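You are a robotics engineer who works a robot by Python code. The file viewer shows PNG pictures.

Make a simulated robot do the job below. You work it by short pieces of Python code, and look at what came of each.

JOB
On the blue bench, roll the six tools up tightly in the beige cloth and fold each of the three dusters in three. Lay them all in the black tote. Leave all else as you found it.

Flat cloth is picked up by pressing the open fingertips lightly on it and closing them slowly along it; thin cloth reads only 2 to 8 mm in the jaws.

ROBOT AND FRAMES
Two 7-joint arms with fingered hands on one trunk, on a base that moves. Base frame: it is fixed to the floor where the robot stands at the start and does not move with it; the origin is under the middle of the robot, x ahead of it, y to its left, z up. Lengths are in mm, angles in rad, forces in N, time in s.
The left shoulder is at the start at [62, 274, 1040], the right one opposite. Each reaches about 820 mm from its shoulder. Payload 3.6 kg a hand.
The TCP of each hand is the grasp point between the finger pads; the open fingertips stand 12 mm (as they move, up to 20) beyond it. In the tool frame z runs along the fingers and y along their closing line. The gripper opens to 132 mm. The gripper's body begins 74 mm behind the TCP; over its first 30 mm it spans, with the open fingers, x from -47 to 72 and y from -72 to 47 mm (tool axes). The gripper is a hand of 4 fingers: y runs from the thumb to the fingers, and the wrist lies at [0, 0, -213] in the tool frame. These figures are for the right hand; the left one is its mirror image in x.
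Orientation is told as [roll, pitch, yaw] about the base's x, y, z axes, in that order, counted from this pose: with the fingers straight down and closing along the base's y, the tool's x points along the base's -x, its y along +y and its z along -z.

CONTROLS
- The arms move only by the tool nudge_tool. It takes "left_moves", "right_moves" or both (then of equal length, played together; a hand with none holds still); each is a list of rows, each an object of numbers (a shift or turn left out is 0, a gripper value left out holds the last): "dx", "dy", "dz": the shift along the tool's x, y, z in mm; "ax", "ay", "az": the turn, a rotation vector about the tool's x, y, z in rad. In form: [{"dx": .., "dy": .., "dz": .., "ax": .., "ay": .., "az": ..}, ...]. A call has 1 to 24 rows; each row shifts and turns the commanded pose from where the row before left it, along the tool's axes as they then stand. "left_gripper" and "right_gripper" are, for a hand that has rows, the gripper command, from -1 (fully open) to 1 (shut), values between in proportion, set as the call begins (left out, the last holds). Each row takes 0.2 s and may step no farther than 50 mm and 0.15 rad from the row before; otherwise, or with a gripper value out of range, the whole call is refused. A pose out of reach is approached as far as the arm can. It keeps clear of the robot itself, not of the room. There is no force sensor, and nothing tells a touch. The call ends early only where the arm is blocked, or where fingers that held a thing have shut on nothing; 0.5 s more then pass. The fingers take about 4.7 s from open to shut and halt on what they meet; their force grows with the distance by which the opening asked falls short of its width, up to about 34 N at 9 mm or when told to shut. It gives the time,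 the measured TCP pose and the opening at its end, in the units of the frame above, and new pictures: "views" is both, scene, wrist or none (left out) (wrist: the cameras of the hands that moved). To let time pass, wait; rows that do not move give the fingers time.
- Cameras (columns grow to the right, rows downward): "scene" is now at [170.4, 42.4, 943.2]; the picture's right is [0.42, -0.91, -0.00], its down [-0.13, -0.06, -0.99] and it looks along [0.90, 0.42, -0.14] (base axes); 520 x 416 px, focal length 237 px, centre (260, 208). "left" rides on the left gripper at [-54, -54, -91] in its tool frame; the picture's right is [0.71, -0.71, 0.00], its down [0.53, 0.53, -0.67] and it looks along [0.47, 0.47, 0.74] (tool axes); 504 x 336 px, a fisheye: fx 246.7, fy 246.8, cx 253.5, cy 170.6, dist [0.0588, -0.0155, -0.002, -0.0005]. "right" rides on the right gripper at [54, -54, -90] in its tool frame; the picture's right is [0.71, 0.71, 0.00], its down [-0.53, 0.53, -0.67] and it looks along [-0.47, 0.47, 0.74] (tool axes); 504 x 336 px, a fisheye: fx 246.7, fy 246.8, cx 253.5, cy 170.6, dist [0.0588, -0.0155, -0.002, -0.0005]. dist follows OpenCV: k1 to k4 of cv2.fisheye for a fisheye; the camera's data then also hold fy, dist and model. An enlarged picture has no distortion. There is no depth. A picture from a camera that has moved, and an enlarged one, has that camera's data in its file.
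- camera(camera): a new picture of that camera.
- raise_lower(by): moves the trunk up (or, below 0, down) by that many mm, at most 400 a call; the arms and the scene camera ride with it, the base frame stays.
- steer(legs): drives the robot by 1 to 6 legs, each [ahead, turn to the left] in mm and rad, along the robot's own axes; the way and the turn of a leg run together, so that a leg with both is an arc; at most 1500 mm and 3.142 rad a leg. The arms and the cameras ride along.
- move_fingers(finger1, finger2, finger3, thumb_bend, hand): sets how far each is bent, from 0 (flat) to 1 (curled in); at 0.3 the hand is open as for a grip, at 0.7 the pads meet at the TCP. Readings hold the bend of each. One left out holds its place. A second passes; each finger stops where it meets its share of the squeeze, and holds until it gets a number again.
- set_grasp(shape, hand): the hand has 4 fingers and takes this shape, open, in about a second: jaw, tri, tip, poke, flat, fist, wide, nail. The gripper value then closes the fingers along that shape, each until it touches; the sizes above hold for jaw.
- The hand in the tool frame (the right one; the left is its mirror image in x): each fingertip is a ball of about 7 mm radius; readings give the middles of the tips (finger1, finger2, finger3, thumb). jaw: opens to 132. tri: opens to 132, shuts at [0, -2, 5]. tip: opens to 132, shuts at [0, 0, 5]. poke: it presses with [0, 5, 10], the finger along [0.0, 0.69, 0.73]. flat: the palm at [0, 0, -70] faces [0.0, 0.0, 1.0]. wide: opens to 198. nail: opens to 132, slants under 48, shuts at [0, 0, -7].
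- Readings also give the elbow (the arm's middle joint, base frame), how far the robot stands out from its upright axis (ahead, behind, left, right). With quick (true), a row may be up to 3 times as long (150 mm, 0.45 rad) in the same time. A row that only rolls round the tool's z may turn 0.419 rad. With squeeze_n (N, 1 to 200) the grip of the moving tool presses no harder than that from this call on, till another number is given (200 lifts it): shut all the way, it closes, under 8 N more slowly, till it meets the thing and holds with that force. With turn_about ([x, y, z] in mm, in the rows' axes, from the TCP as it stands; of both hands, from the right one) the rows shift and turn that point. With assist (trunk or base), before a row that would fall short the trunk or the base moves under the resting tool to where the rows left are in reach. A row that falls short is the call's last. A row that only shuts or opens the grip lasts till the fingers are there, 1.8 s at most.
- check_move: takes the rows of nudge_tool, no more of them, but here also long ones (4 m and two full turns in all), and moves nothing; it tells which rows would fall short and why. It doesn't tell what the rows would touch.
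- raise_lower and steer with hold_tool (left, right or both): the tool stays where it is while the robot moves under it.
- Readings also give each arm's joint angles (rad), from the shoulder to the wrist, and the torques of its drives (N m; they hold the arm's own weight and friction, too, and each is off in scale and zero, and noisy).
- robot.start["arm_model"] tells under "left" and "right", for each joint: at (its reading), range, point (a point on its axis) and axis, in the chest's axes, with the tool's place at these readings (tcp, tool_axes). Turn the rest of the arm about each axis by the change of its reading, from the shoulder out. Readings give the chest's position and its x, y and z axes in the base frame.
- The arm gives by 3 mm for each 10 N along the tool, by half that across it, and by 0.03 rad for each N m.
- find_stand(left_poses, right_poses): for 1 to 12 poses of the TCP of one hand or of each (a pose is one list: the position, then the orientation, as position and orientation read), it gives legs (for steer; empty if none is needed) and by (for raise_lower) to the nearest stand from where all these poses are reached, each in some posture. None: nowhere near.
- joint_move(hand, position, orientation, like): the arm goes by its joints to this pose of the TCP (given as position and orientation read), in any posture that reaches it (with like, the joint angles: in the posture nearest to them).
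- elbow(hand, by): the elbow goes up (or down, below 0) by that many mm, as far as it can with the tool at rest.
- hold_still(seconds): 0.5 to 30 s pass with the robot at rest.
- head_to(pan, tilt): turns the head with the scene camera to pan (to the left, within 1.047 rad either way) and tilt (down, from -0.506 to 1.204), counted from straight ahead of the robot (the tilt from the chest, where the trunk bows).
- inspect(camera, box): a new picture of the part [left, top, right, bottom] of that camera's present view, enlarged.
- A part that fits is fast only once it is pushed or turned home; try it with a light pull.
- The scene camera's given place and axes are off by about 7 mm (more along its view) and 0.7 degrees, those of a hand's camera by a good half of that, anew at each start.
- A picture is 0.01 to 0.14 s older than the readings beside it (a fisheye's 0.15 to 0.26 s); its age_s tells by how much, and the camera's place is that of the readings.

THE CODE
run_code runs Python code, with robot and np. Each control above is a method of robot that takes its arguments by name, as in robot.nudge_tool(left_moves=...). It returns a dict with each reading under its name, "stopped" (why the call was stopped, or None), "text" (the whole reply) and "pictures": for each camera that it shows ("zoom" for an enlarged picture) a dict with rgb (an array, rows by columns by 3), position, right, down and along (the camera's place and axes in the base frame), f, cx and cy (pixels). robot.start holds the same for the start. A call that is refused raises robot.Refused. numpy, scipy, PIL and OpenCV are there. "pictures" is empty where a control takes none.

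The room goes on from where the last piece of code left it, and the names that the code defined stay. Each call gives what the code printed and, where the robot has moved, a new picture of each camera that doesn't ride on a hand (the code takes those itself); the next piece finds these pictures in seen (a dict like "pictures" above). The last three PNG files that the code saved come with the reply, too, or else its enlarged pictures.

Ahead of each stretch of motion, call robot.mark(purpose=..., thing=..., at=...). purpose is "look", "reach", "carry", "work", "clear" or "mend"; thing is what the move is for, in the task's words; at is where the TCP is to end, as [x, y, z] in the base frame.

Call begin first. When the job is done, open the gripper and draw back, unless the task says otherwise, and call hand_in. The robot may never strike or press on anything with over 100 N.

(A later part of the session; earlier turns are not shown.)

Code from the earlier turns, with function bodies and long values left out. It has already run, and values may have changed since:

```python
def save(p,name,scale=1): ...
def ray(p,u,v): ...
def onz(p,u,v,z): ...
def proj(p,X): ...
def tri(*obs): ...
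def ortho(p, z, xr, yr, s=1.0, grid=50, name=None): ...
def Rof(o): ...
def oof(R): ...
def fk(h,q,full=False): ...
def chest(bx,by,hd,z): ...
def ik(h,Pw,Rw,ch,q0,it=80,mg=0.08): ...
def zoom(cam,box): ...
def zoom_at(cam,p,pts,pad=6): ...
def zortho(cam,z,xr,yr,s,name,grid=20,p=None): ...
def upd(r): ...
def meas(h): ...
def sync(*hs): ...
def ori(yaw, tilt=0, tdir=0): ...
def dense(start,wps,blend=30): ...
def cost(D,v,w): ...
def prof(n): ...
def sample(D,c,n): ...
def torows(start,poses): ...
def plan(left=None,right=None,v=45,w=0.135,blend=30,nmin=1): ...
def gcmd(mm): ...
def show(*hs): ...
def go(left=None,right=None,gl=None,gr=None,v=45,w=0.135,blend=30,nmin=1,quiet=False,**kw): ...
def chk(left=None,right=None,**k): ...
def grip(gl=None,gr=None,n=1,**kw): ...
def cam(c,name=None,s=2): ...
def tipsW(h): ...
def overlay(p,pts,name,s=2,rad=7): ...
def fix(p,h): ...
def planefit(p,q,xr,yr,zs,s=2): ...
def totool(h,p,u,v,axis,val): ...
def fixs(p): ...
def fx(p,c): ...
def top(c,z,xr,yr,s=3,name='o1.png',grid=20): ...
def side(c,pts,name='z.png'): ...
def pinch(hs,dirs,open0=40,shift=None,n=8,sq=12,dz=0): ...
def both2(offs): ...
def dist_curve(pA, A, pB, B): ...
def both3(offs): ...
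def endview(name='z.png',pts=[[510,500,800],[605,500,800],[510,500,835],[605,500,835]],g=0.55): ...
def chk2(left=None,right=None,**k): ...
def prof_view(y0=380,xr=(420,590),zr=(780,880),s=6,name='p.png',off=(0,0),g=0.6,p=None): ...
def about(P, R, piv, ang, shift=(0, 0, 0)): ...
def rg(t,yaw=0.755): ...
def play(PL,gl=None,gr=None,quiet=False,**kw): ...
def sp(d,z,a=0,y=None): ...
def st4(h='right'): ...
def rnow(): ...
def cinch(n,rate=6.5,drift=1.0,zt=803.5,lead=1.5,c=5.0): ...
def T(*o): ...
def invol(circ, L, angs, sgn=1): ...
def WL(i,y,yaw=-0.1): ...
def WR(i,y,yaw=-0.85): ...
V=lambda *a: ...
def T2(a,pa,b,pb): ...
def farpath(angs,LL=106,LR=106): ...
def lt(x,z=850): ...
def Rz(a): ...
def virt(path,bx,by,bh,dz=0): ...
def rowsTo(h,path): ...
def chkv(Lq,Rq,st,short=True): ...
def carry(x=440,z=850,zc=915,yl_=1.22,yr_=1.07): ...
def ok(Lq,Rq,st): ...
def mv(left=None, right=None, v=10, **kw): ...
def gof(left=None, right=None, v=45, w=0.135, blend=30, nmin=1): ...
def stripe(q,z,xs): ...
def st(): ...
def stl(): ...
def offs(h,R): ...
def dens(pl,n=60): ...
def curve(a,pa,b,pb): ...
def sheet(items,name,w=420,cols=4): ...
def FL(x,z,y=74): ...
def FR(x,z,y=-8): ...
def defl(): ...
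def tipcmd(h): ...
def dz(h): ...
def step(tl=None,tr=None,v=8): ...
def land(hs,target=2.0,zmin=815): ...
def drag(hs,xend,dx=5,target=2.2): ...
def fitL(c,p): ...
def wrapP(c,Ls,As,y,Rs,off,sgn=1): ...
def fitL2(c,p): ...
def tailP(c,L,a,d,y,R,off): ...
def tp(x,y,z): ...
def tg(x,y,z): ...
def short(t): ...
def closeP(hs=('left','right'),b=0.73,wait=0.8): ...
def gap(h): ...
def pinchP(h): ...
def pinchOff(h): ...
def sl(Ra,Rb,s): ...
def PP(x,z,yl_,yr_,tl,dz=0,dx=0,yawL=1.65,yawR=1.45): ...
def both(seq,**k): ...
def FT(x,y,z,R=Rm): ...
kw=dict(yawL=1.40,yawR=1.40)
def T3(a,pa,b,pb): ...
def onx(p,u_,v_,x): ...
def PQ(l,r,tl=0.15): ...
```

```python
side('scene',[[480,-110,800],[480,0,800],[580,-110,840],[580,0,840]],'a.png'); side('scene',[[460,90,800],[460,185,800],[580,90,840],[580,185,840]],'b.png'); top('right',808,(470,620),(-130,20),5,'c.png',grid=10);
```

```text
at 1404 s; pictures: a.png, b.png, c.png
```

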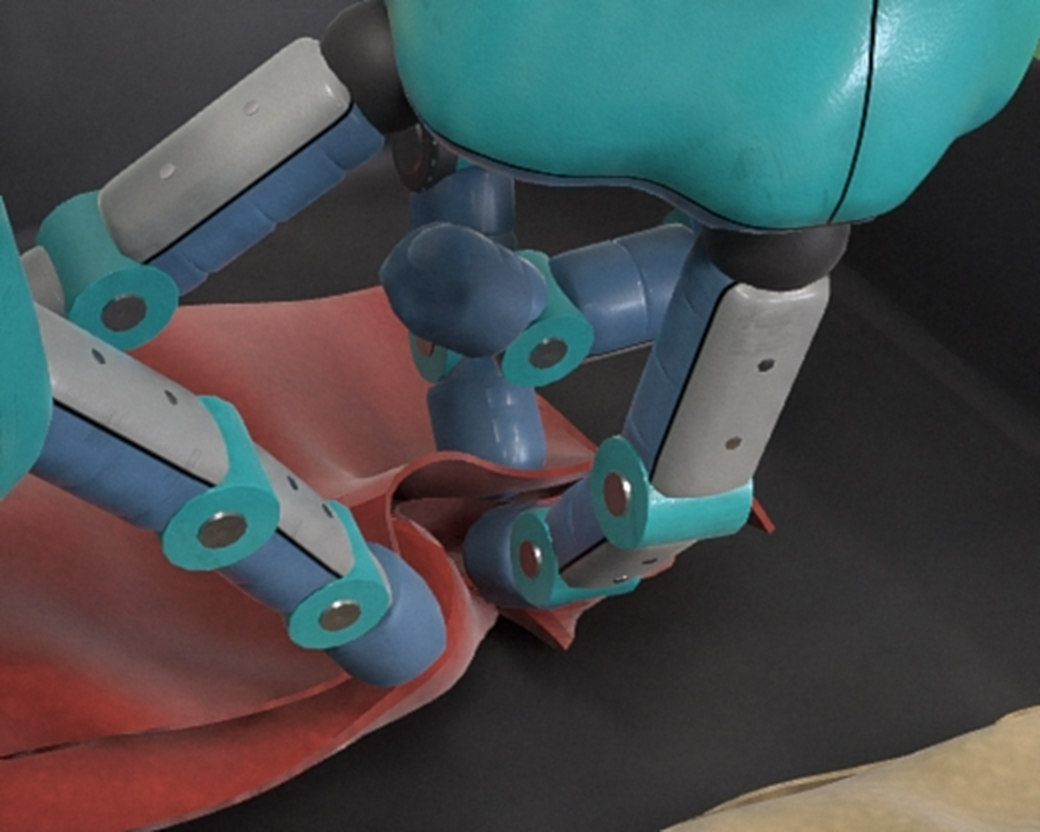

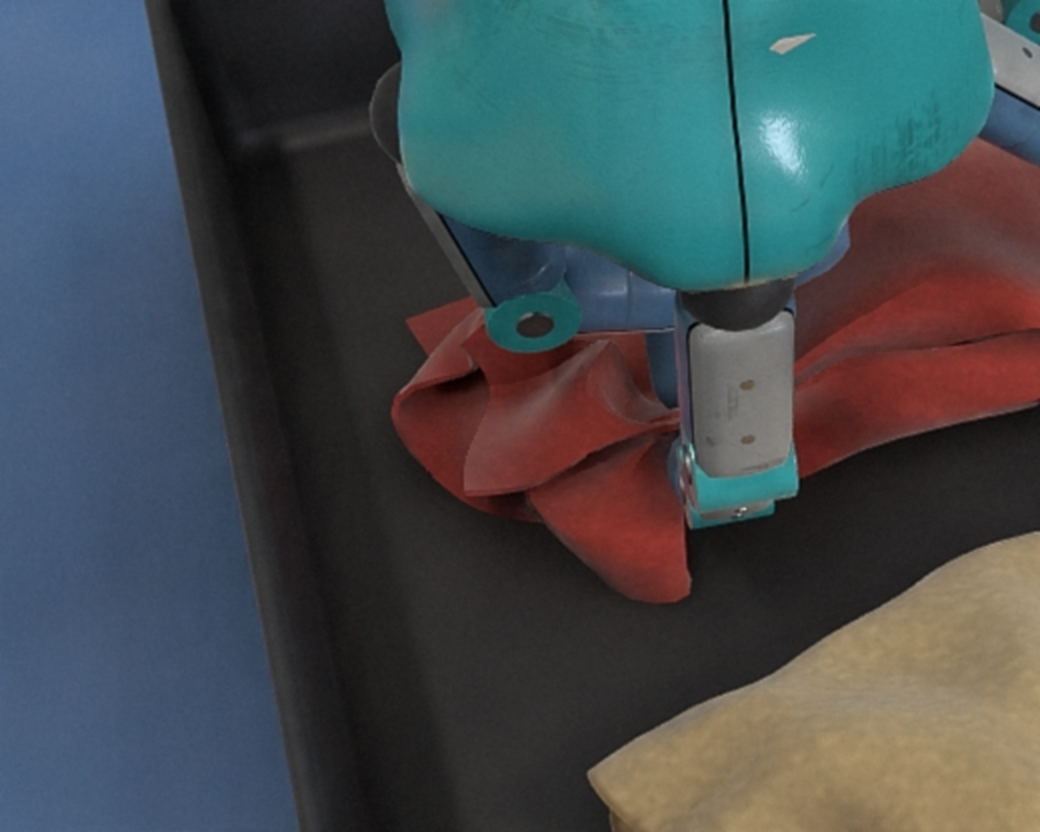

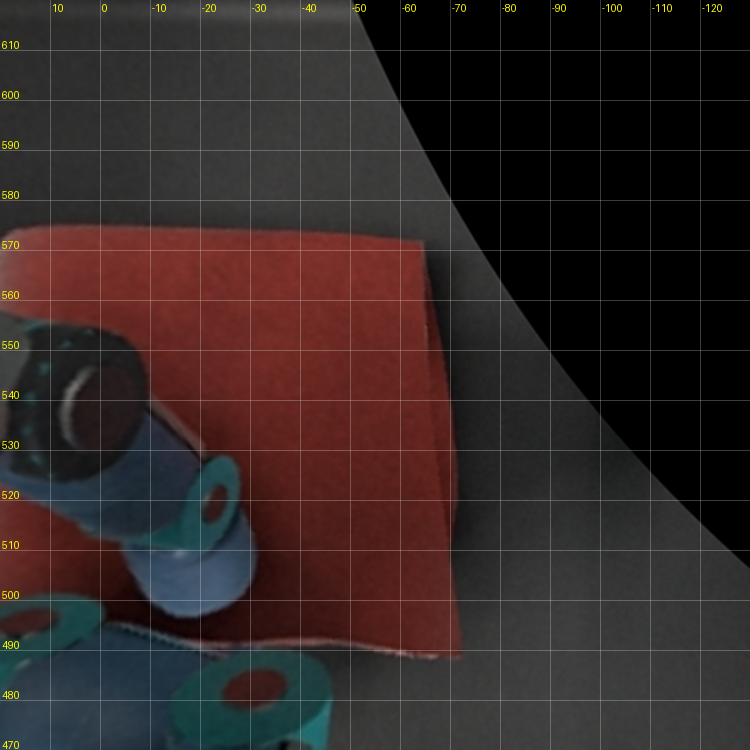

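```python
robot.mark(purpose='mend',thing='red duster, ends bunched',at=[500,84,824])
both([PQ((498,96,826),(501,-46,824)),PQ((496,84,825),(498,-58,823))],v=10,blend=6)
upd(robot.move_fingers(finger2=0.60,thumb_bend=0.58,hand='left'))
upd(robot.move_fingers(finger2=0.60,thumb_bend=0.58,hand='right'))
stl(); st()
side('scene',[[470,-120,800],[470,160,800],[600,-120,860],[600,160,860]],'a.png'); cam('right','b.png'); cam('left','c.png');
```

```text
L cmd [499.5  83.  828.1] err [0.6 0.6 1.5] [1.0, 0.6, 0.0, 0.57] [[479.0, 88.0, 822.0], [528.0, 79.0, 829.0]]
cmd [501.7 -60.2 826.6] err [2.4 1.6 0.1] [1.0, 0.6, 0.0, 0.57] [[483.0, -56.0, 818.0], [526.0, -63.0, 829.0]]
at 1408 s; pictures: scene, a.png, b.png, c.png
```

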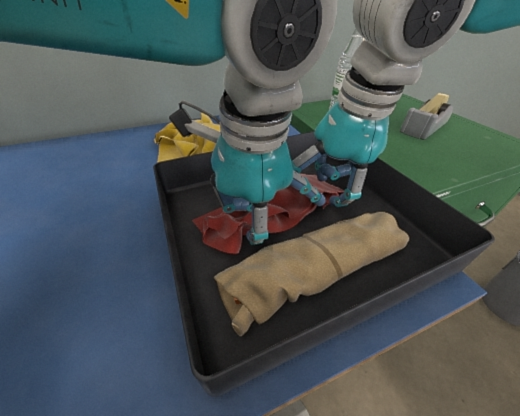

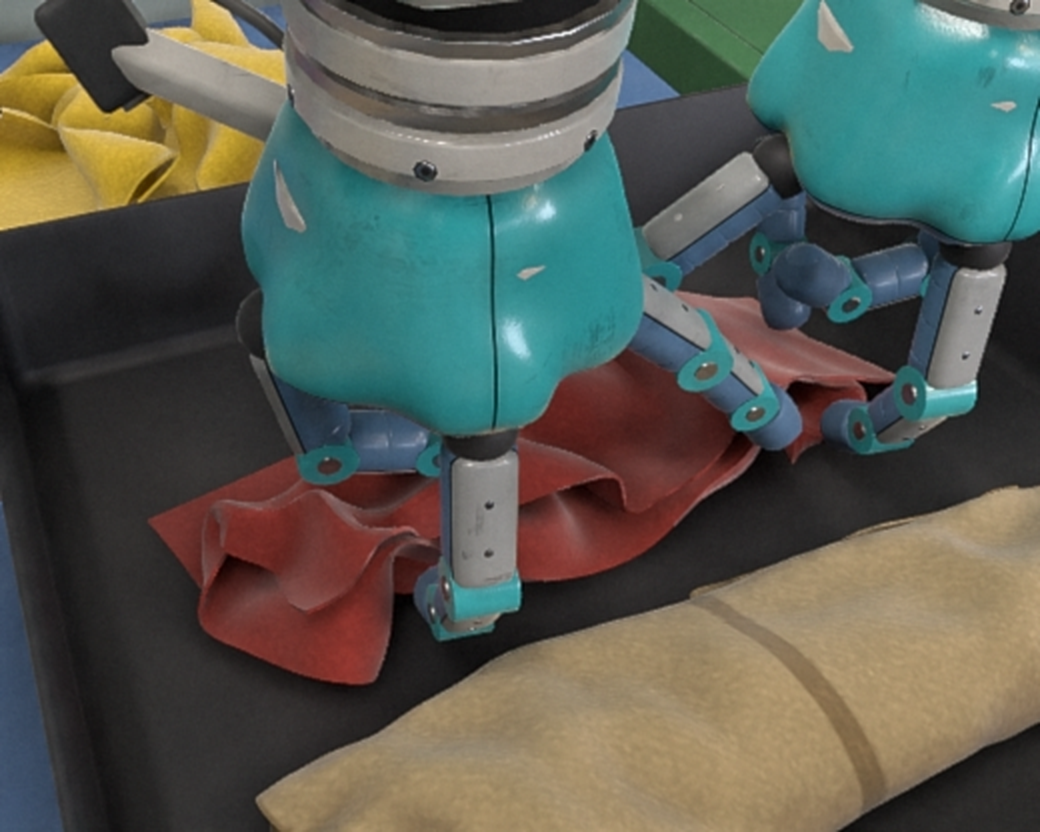

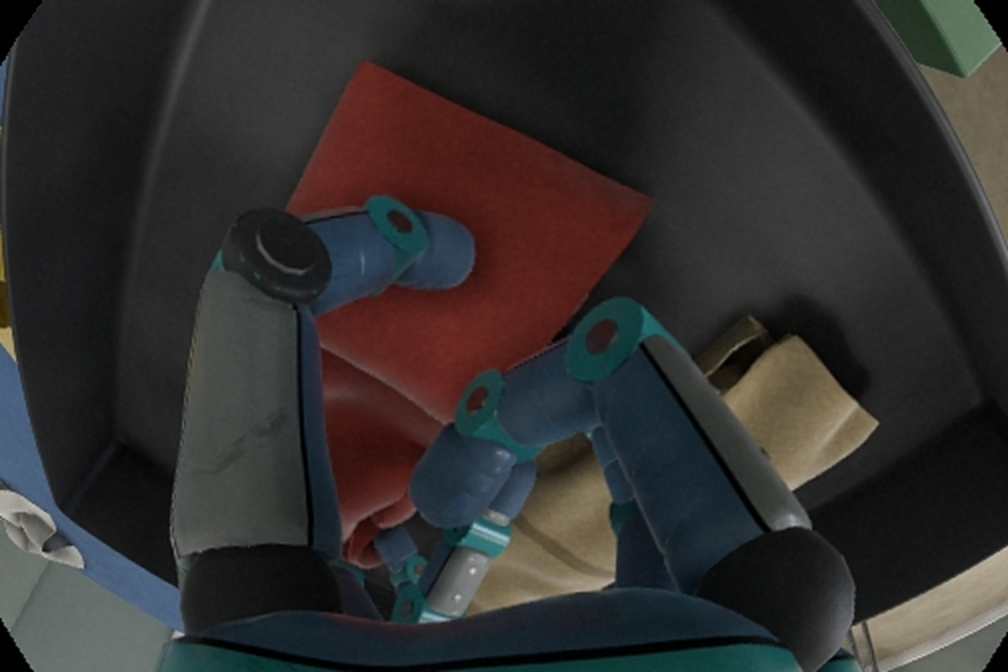

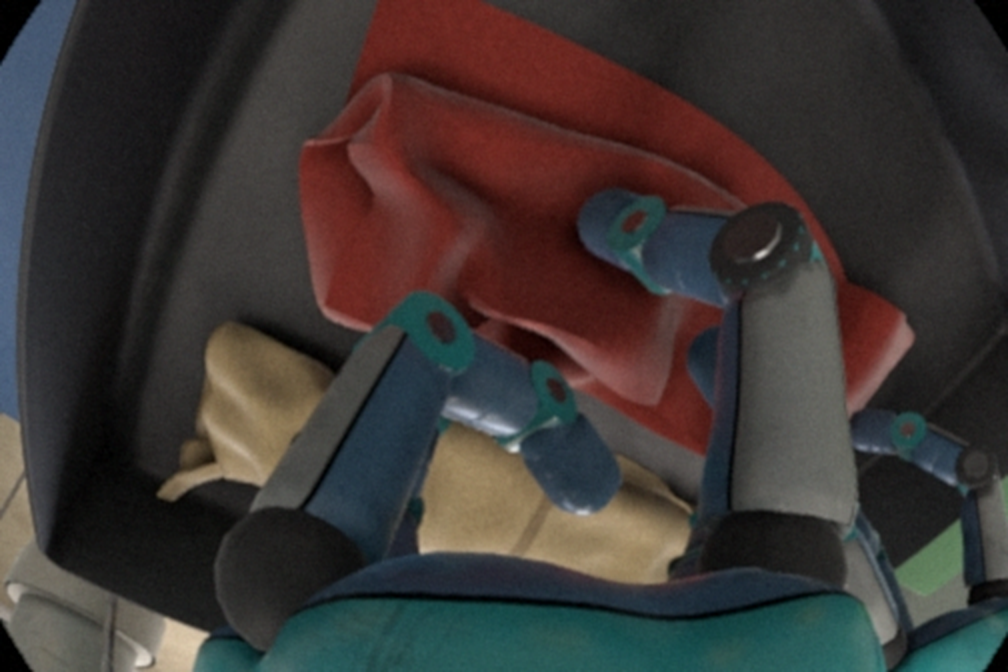

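```python
zs=side('scene',[[470,80,800],[470,160,800],[560,80,840],[560,160,840]],'a.png'); zl=side('left',[[470,80,800],[470,160,800],[560,80,840],[560,160,840]],'b.png')
zs2=side('scene',[[480,-110,800],[480,-30,800],[560,-110,840],[560,-30,840]],'c.png')
pr=fx(cam('right'),'right')
for z in (810,820,830): print(z,onz(pr,652/2,200/2,z).round(1),onz(pr,365/2,62/2,z).round(1))
```

```text
810 [493.5 -94.7 810. ] [567.8 -80.8 810. ]
820 [497.1 -96.5 820. ] [564.9 -83.9 820. ]
830 [500.7 -98.4 830. ] [562. -87. 830.]
at 1408 s; pictures: a.png, b.png, c.png
```

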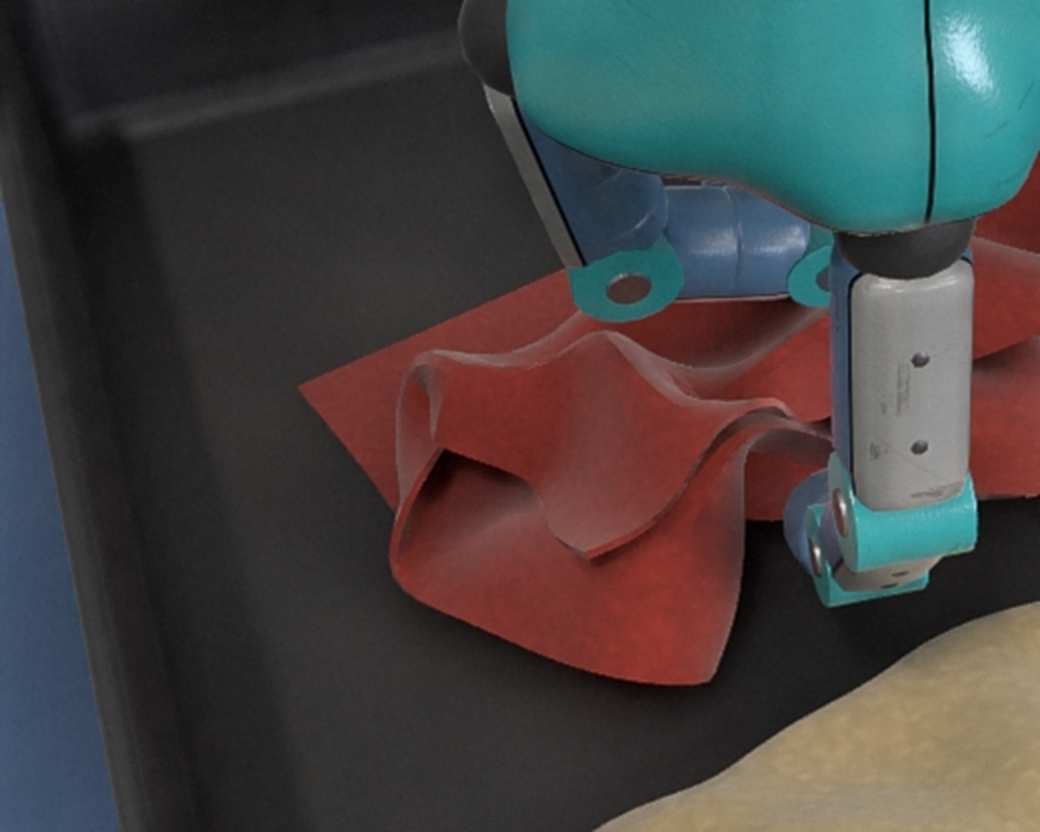

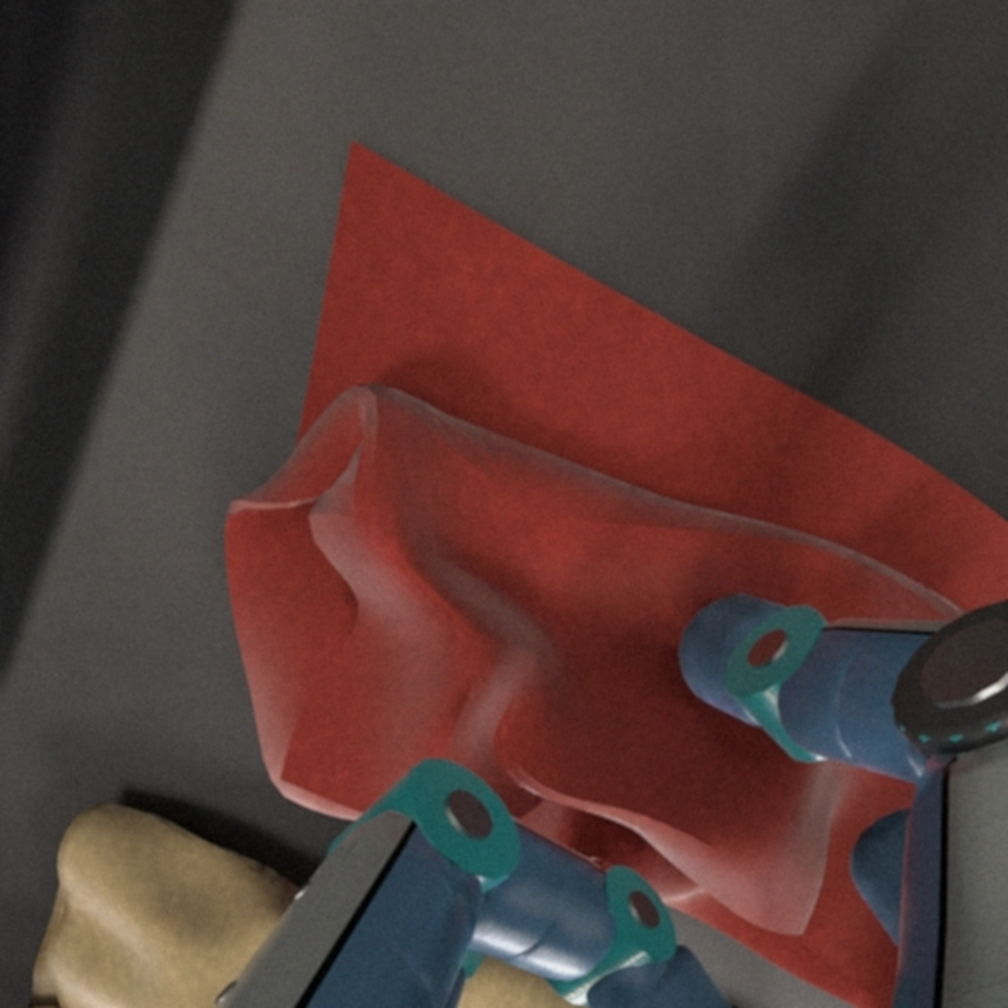

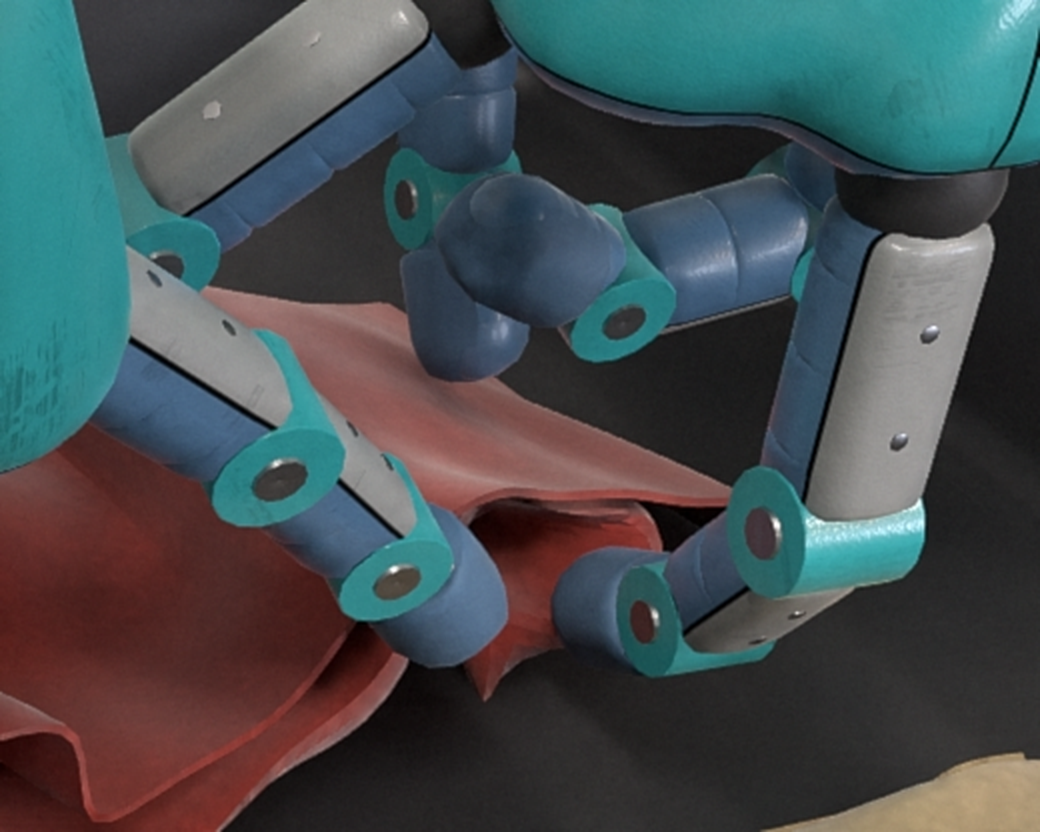

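```python
print('L corner',T2(zs,(590,557),zl,(282,778)))
print('L ridge',T2(zs,(608,333),zl,(420,570)))
print('L side',T2(zs,(440,450),zl,(312,512)),T2(zs,(540,490),zl,(355,605)))
print('f2',T2(zs,(425,352),zl,(365,388)),'bottom',T2(zs,(299,387),zl,(353,142)))
print('mid',T2(zs,(392,560),zl,(230,505)))
print('R corner',T3(zs2,(760,510),pr,(652,200)), T3(zs2,(390,304),pr,(365,62)))
for q in [(640,502),(520,490),(660,545),(485,698)]: print(q,onx(zs2,q[0]/2,q[1]/2,492),onx(zs2,q[0]/2,q[1]/2,500))
```

```text
L corner (array([474. , 123.5, 825. ]), [1.4, 1.4])
L ridge (array([513.2, 114. , 827.3]), [8.7, 8.7])
L side (array([510.3, 136. , 817.3]), [1.9, 1.9]) (array([500.1, 124.8, 812.6]), [2.5, 2.5])
f2 (array([527.9, 134.5, 821.5]), [3.7, 3.7]) bottom (array([548.4, 151. , 802.6]), [1.8, 1.8])
mid (array([501.6, 147.3, 807. ]), [1.6, 1.6])
R corner (array([493.7, -94.2, 809.4]), [0.5, 0.5]) (array([566.7, -80.9, 804.3]), [3.0, 3.0])
(640, 502) [492.  -68.  821.4] [500.  -76.9 812.4]
(520, 490) [492.  -46.1 831. ] [500.  -54.2 822.4]
(660, 545) [492.  -74.1 811.7] [500.  -83.3 802.4]
(485, 698) [492.  -49.  793.3] [500.  -57.3 783.2]
at 1408 s; pictures: none, as the robot has not moved
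```

```python
robot.mark(purpose='mend',thing='red duster, top corners',at=[489,117,826])
Rl=ori(1.40,0.07,0); Rr=ori(1.52,0.15,0)
seqL=[(V(494,88,848),Rl),(V(487,112,848),Rl),(V(488,117,836),Rl)]
seqR=[(V(499,-68,829),Rr),(V(499,-81,826),Rr),(V(501,-84,820.5),Rr)]
print(chk2(seqL,seqR)[:50])
gof(seqL,seqR,v=14,blend=6)
upd(robot.move_fingers(finger2=0.61,thumb_bend=0.62,hand='left'))
upd(robot.move_fingers(finger2=0.62,thumb_bend=0.63,hand='right'))
stl(); st()
zs=side('scene',[[450,80,800],[450,160,800],[540,80,850],[540,160,850]],'a.png'); zl=side('left',[[450,80,800],[450,160,800],[540,80,840],[540,160,840]],'b.png')
zs2=side('scene',[[480,-120,800],[480,-40,800],[560,-120,840],[560,-40,840]],'c.png')
```

```text
every row is in reach
L cmd [488. 117. 836.] err [0.5 0.6 1.6] [1.0, 0.61, 0.0, 0.62] [[468.0, 121.0, 832.0], [509.0, 115.0, 835.0]]
cmd [501.  -84.  820.5] err [2.1 1.7 0.4] [1.0, 0.62, 0.0, 0.64] [[484.0, -82.0, 812.0], [520.0, -83.0, 819.0]]
at 1412 s; pictures: scene, a.png, b.png, c.png
```

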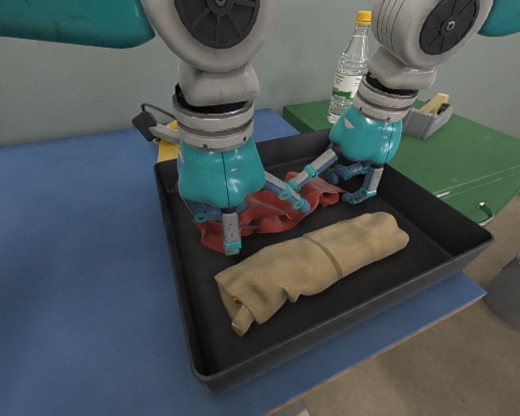

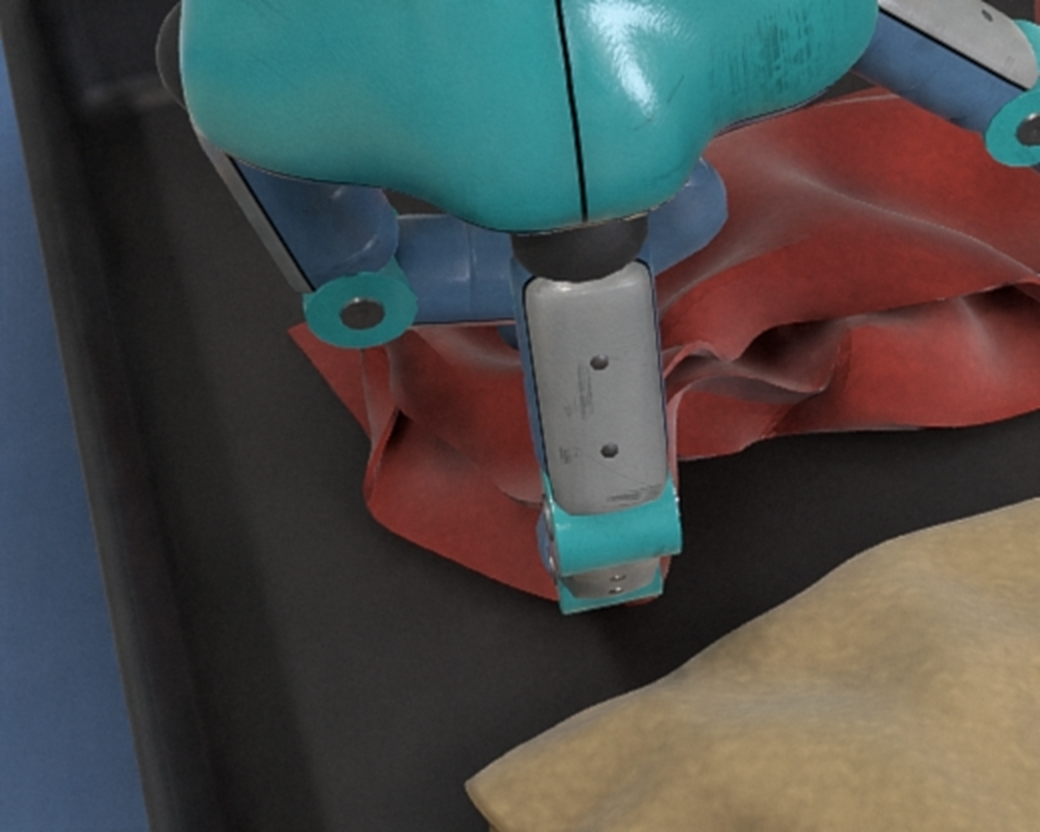

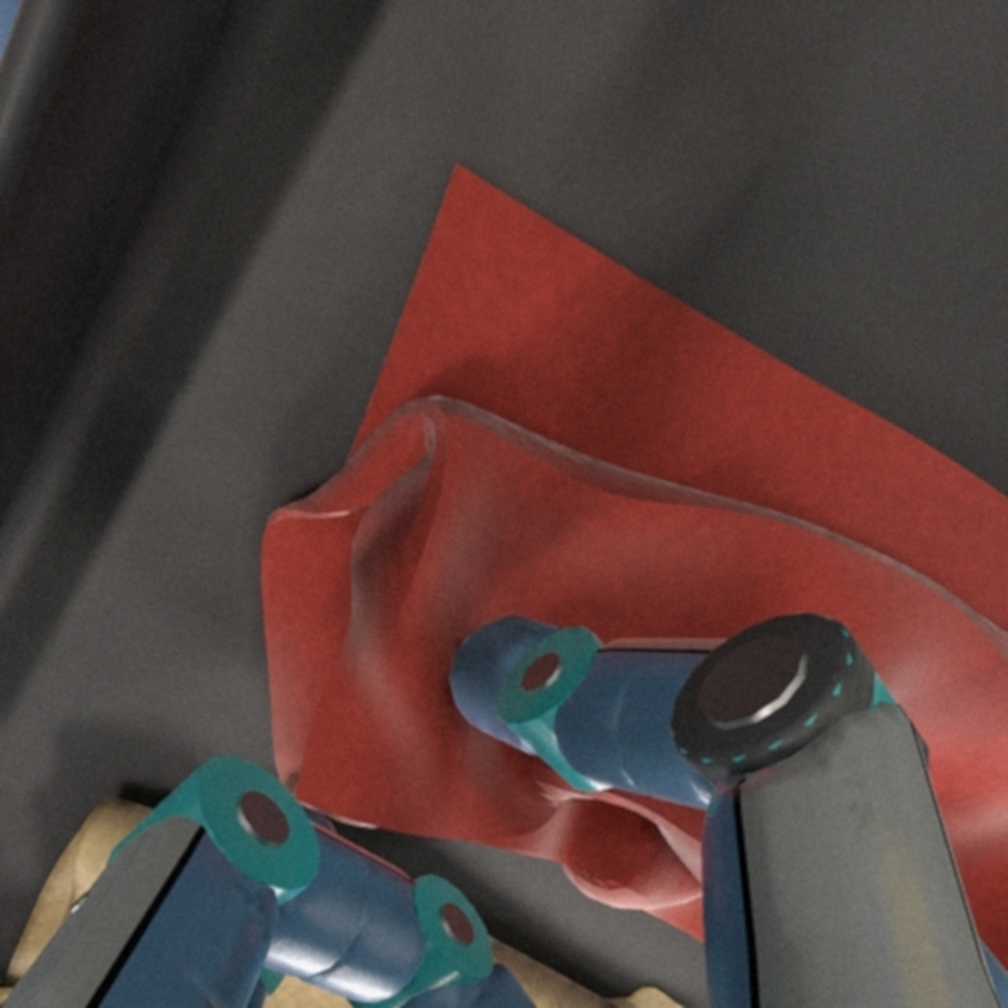

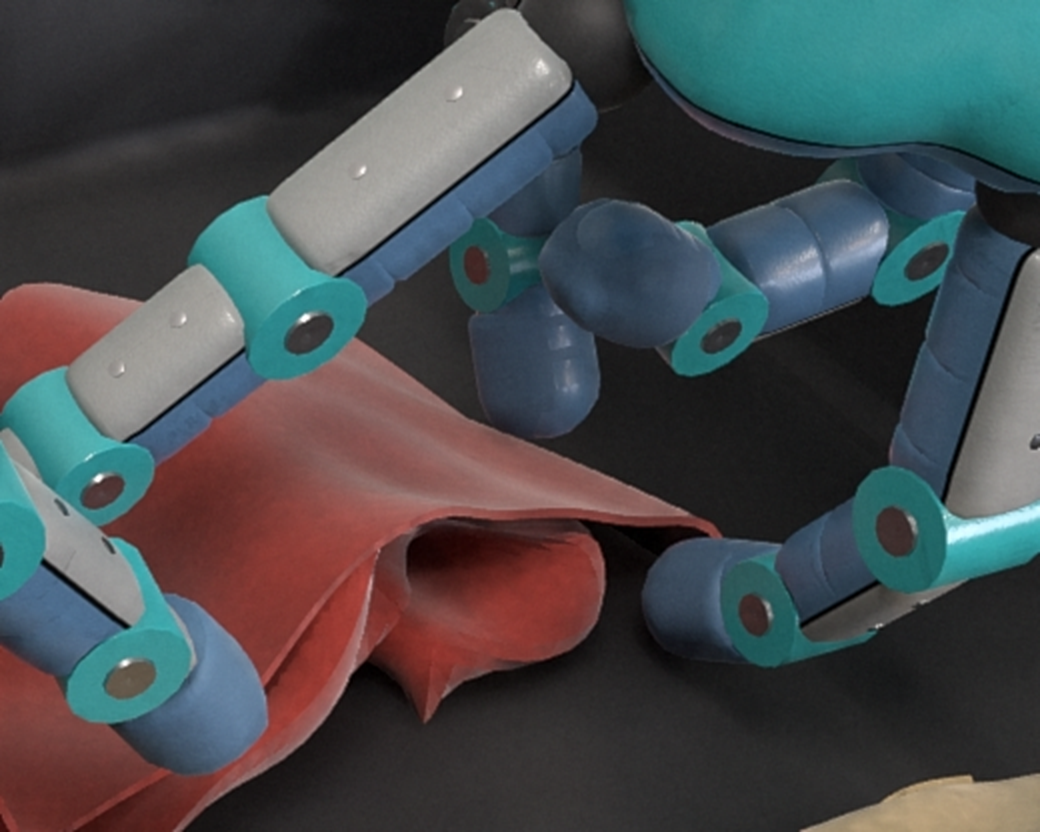

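```python
for z in (812,818,825,830): print(z,onz(zl,293/2,797/2,z).round(1),onz(zl,520/2,848/2,z).round(1),onz(zl,352/2,640/2,z).round(1))
gof(None,[(V(506,-83,820.5),Rr)],v=8)
closeP(('right',),0.73,0.6)
print(gap('right')); st()
zs2=side('scene',[[480,-120,800],[480,-40,800],[560,-120,840],[560,-40,840]],'a.png'); side('right',[[480,-120,800],[480,-50,800],[550,-120,840],[550,-50,840]],'b.png')
side('right',[[450,80,800],[450,160,800],[540,80,840],[540,160,840]],'c.png');
```

```text
812 [463.4 121.3 812. ] [477.2  79.  812. ] [494.3 129.6 812. ]
818 [467.2 123.4 818. ] [480.3  83.2 818. ] [496.5 131.3 818. ]
825 [471.6 125.8 825. ] [483.9  88.1 825. ] [499.1 133.2 825. ]
830 [474.7 127.6 830. ] [486.4  91.6 830. ] [501.  134.6 830. ]
13.1
cmd [506.  -83.  820.5] err [2.4 1.1 0.4] [1.0, 0.68, 0.0, 0.72] [[500.0, -81.0, 812.0], [510.0, -82.0, 821.0]]
at 1414 s; pictures: scene, a.png, b.png, c.png
```

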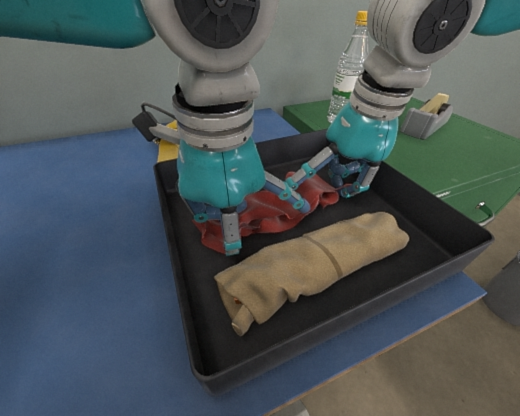

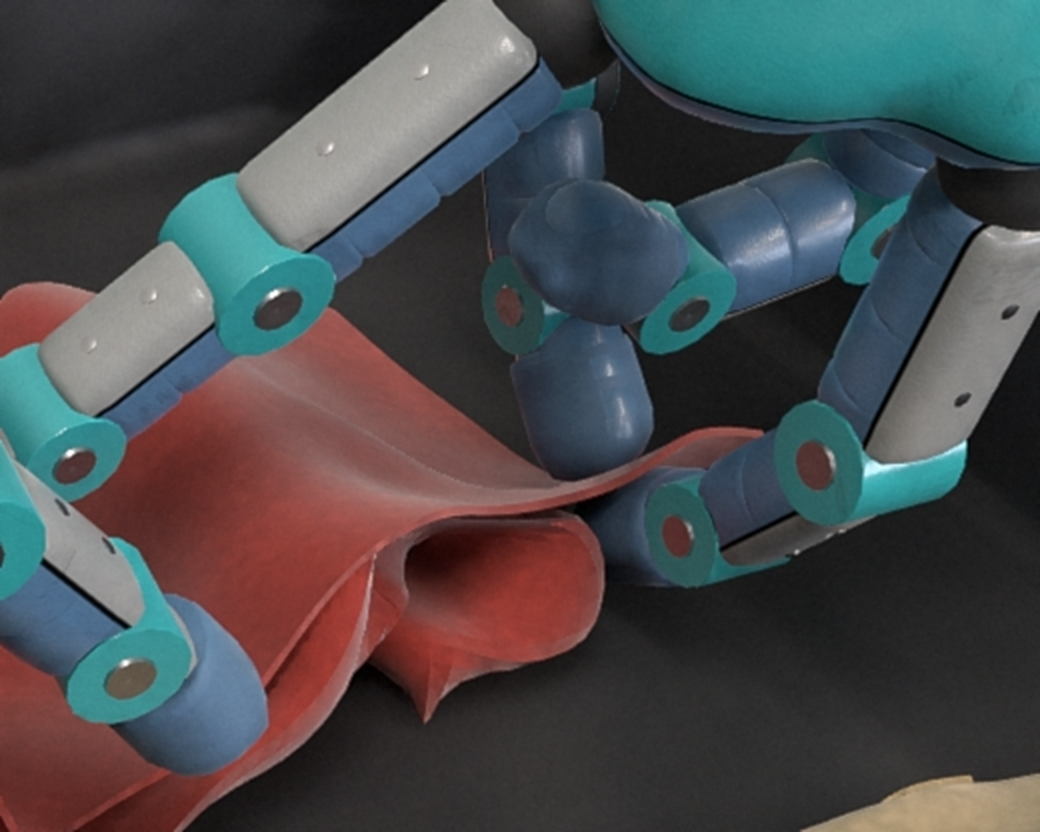

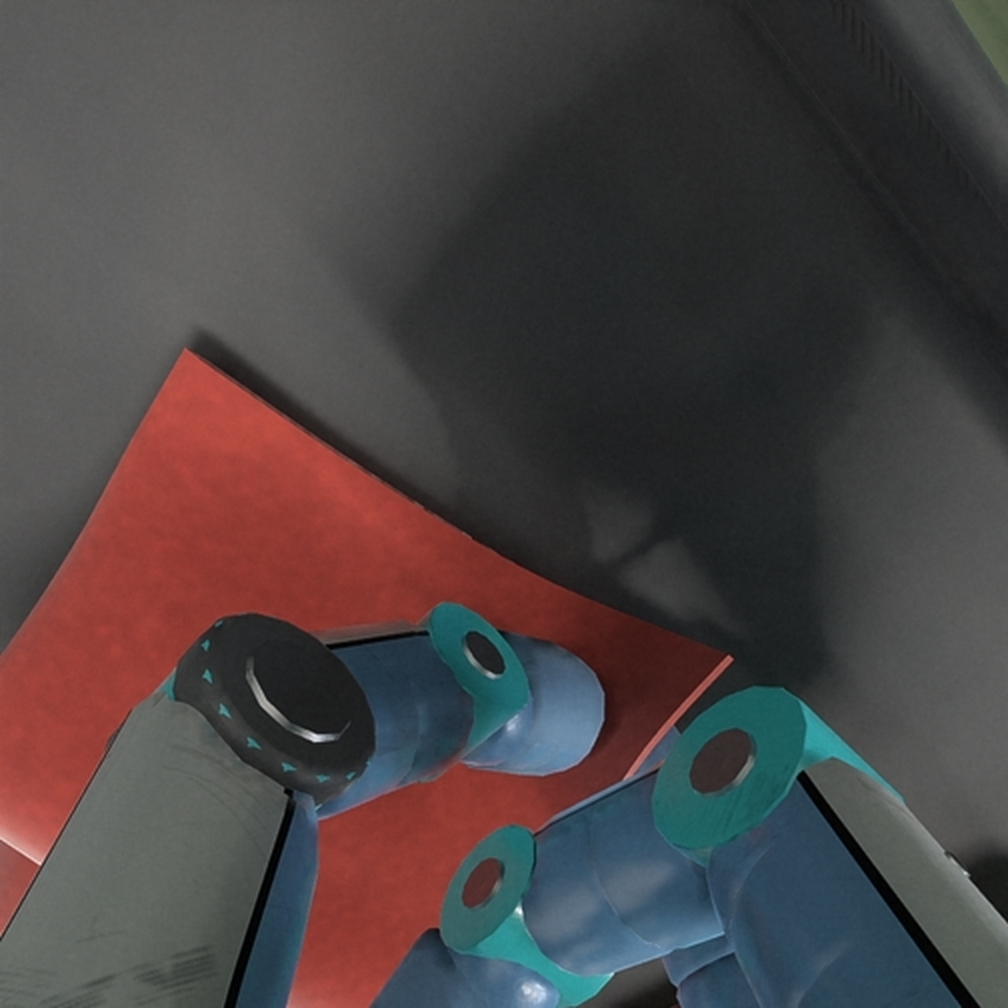

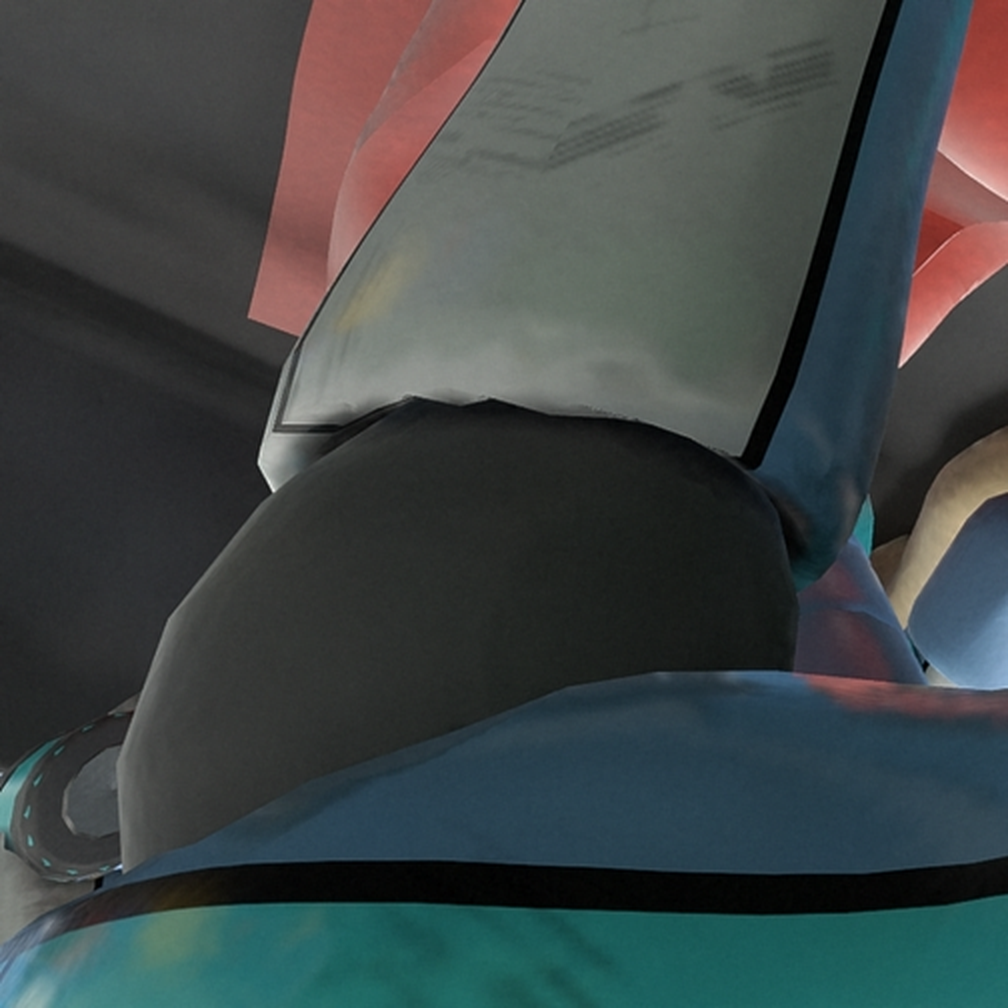

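```python
Rl=ori(1.42,0.03,0)
gof([(V(483,108,836),Rl),(V(483,108,826),Rl),(V(490,109,825.5),Rl)],None,v=7,blend=3)
stl()
zs=side('scene',[[450,70,800],[450,150,800],[540,70,850],[540,150,850]],'a.png'); zl=side('left',[[450,70,800],[450,150,800],[530,70,840],[530,150,840]],'b.png')
side('right',[[450,80,800],[450,160,800],[540,80,840],[540,160,840]],'c.png');
```

```text
L cmd [490.  109.  825.5] err [0.7 0.3 1.5] [1.0, 0.61, 0.0, 0.62] [[470.0, 112.0, 822.0], [511.0, 107.0, 823.0]]
at 1416 s; pictures: scene, a.png, b.png, c.png
```

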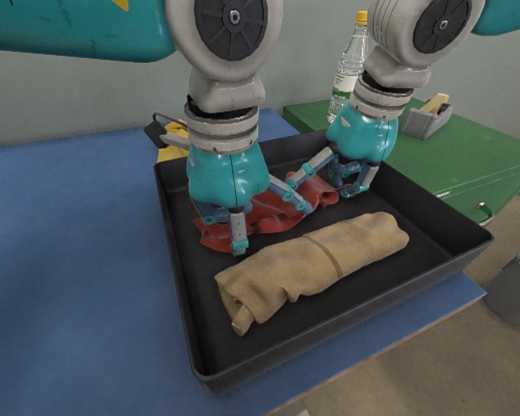

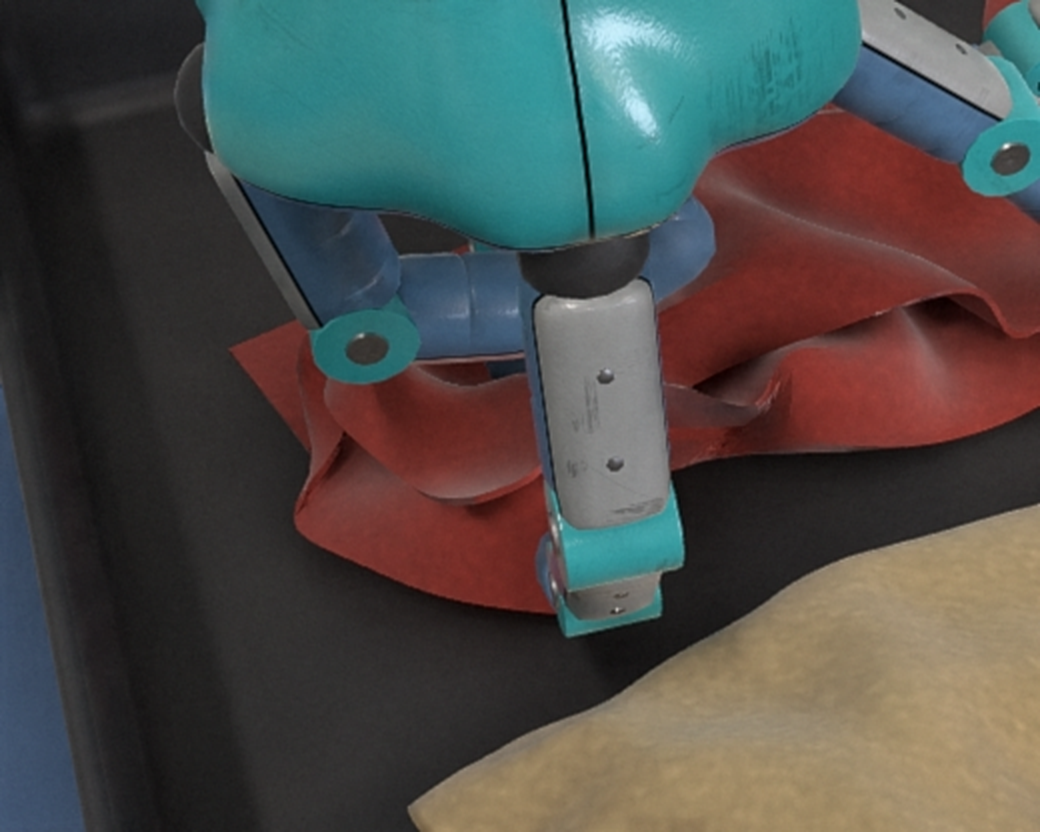

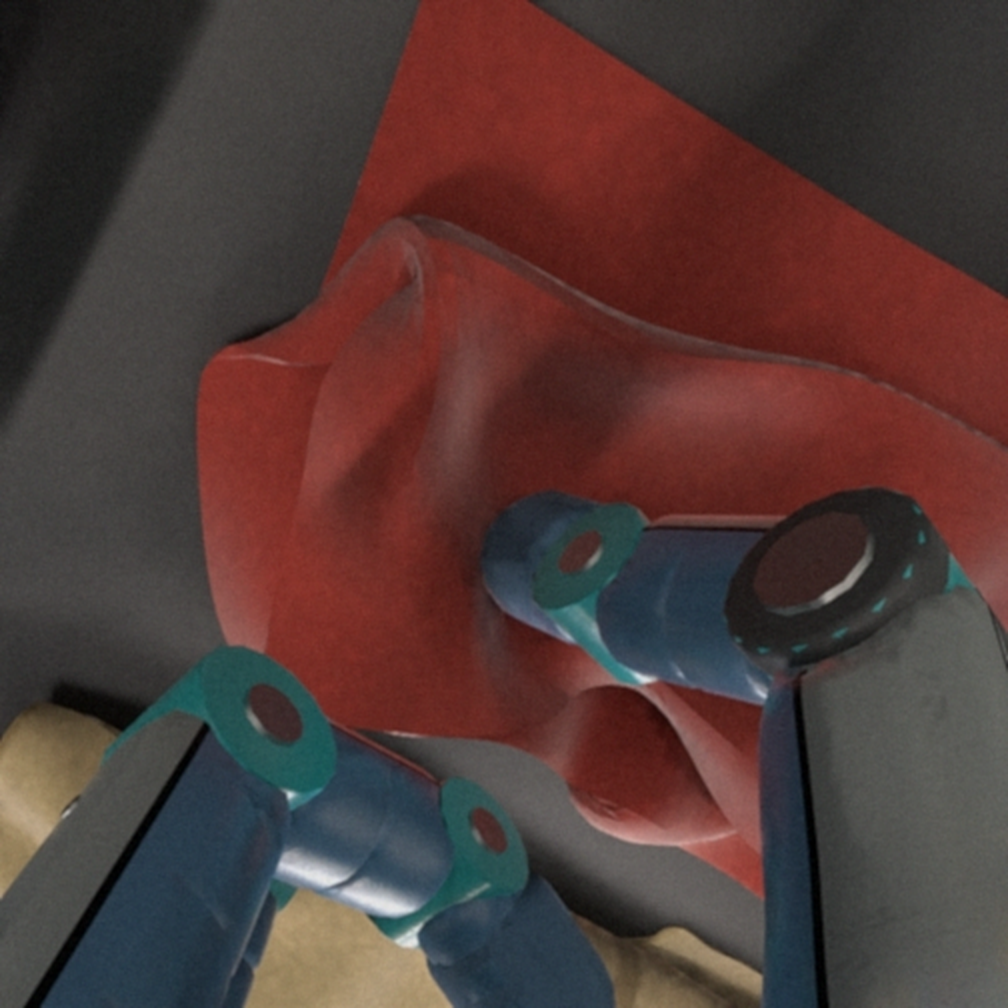

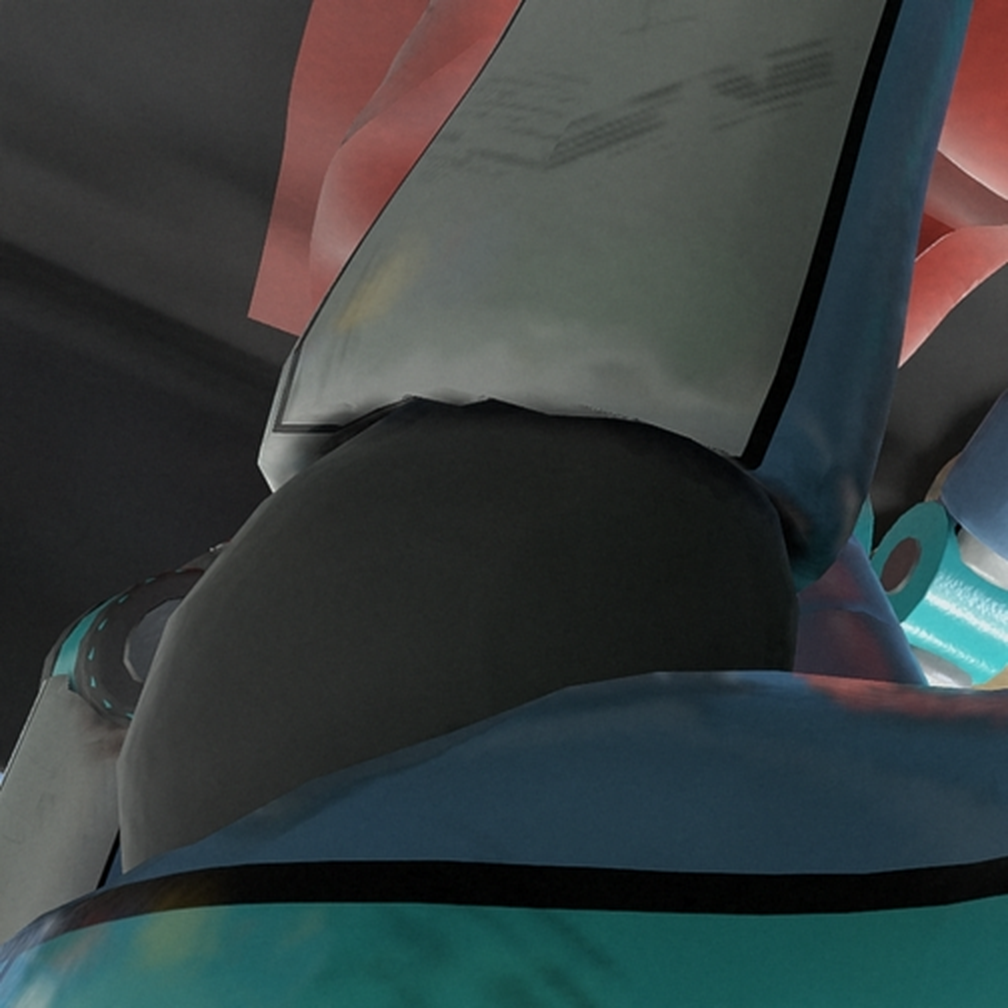

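```python
gof([(V(493,110,826),Rl)],None,v=8)
closeP(('left',),0.73,0.6)
print(gap('left'),gap('right'))
offL=pinchOff('left'); offR=pinchOff('right'); print(offL.round(1),offR.round(1),pinchP('left').round(1),pinchP('right').round(1))
kw=dict(yawL=1.45,yawR=1.52)
both([PQ((500,116,852),(512,-84,846),0.12)],v=14)
print(gap('left'),gap('right'))
side('scene',[[450,60,800],[450,160,800],[540,60,870],[540,160,870]],'a.png'); side('left',[[450,70,800],[450,150,800],[530,70,860],[530,150,860]],'b.png'); side('scene',[[470,-120,800],[470,160,800],[600,-120,860],[600,160,860]],'c.png');
```

```text
14.1 13.1
[-0.1  2.9  4.2] [0.1 4.1 3.8] [491.  111.  822.9] [504.9 -81.7 816.6]
14.1 13.1
at 1419 s; pictures: scene, a.png, b.png, c.png
```

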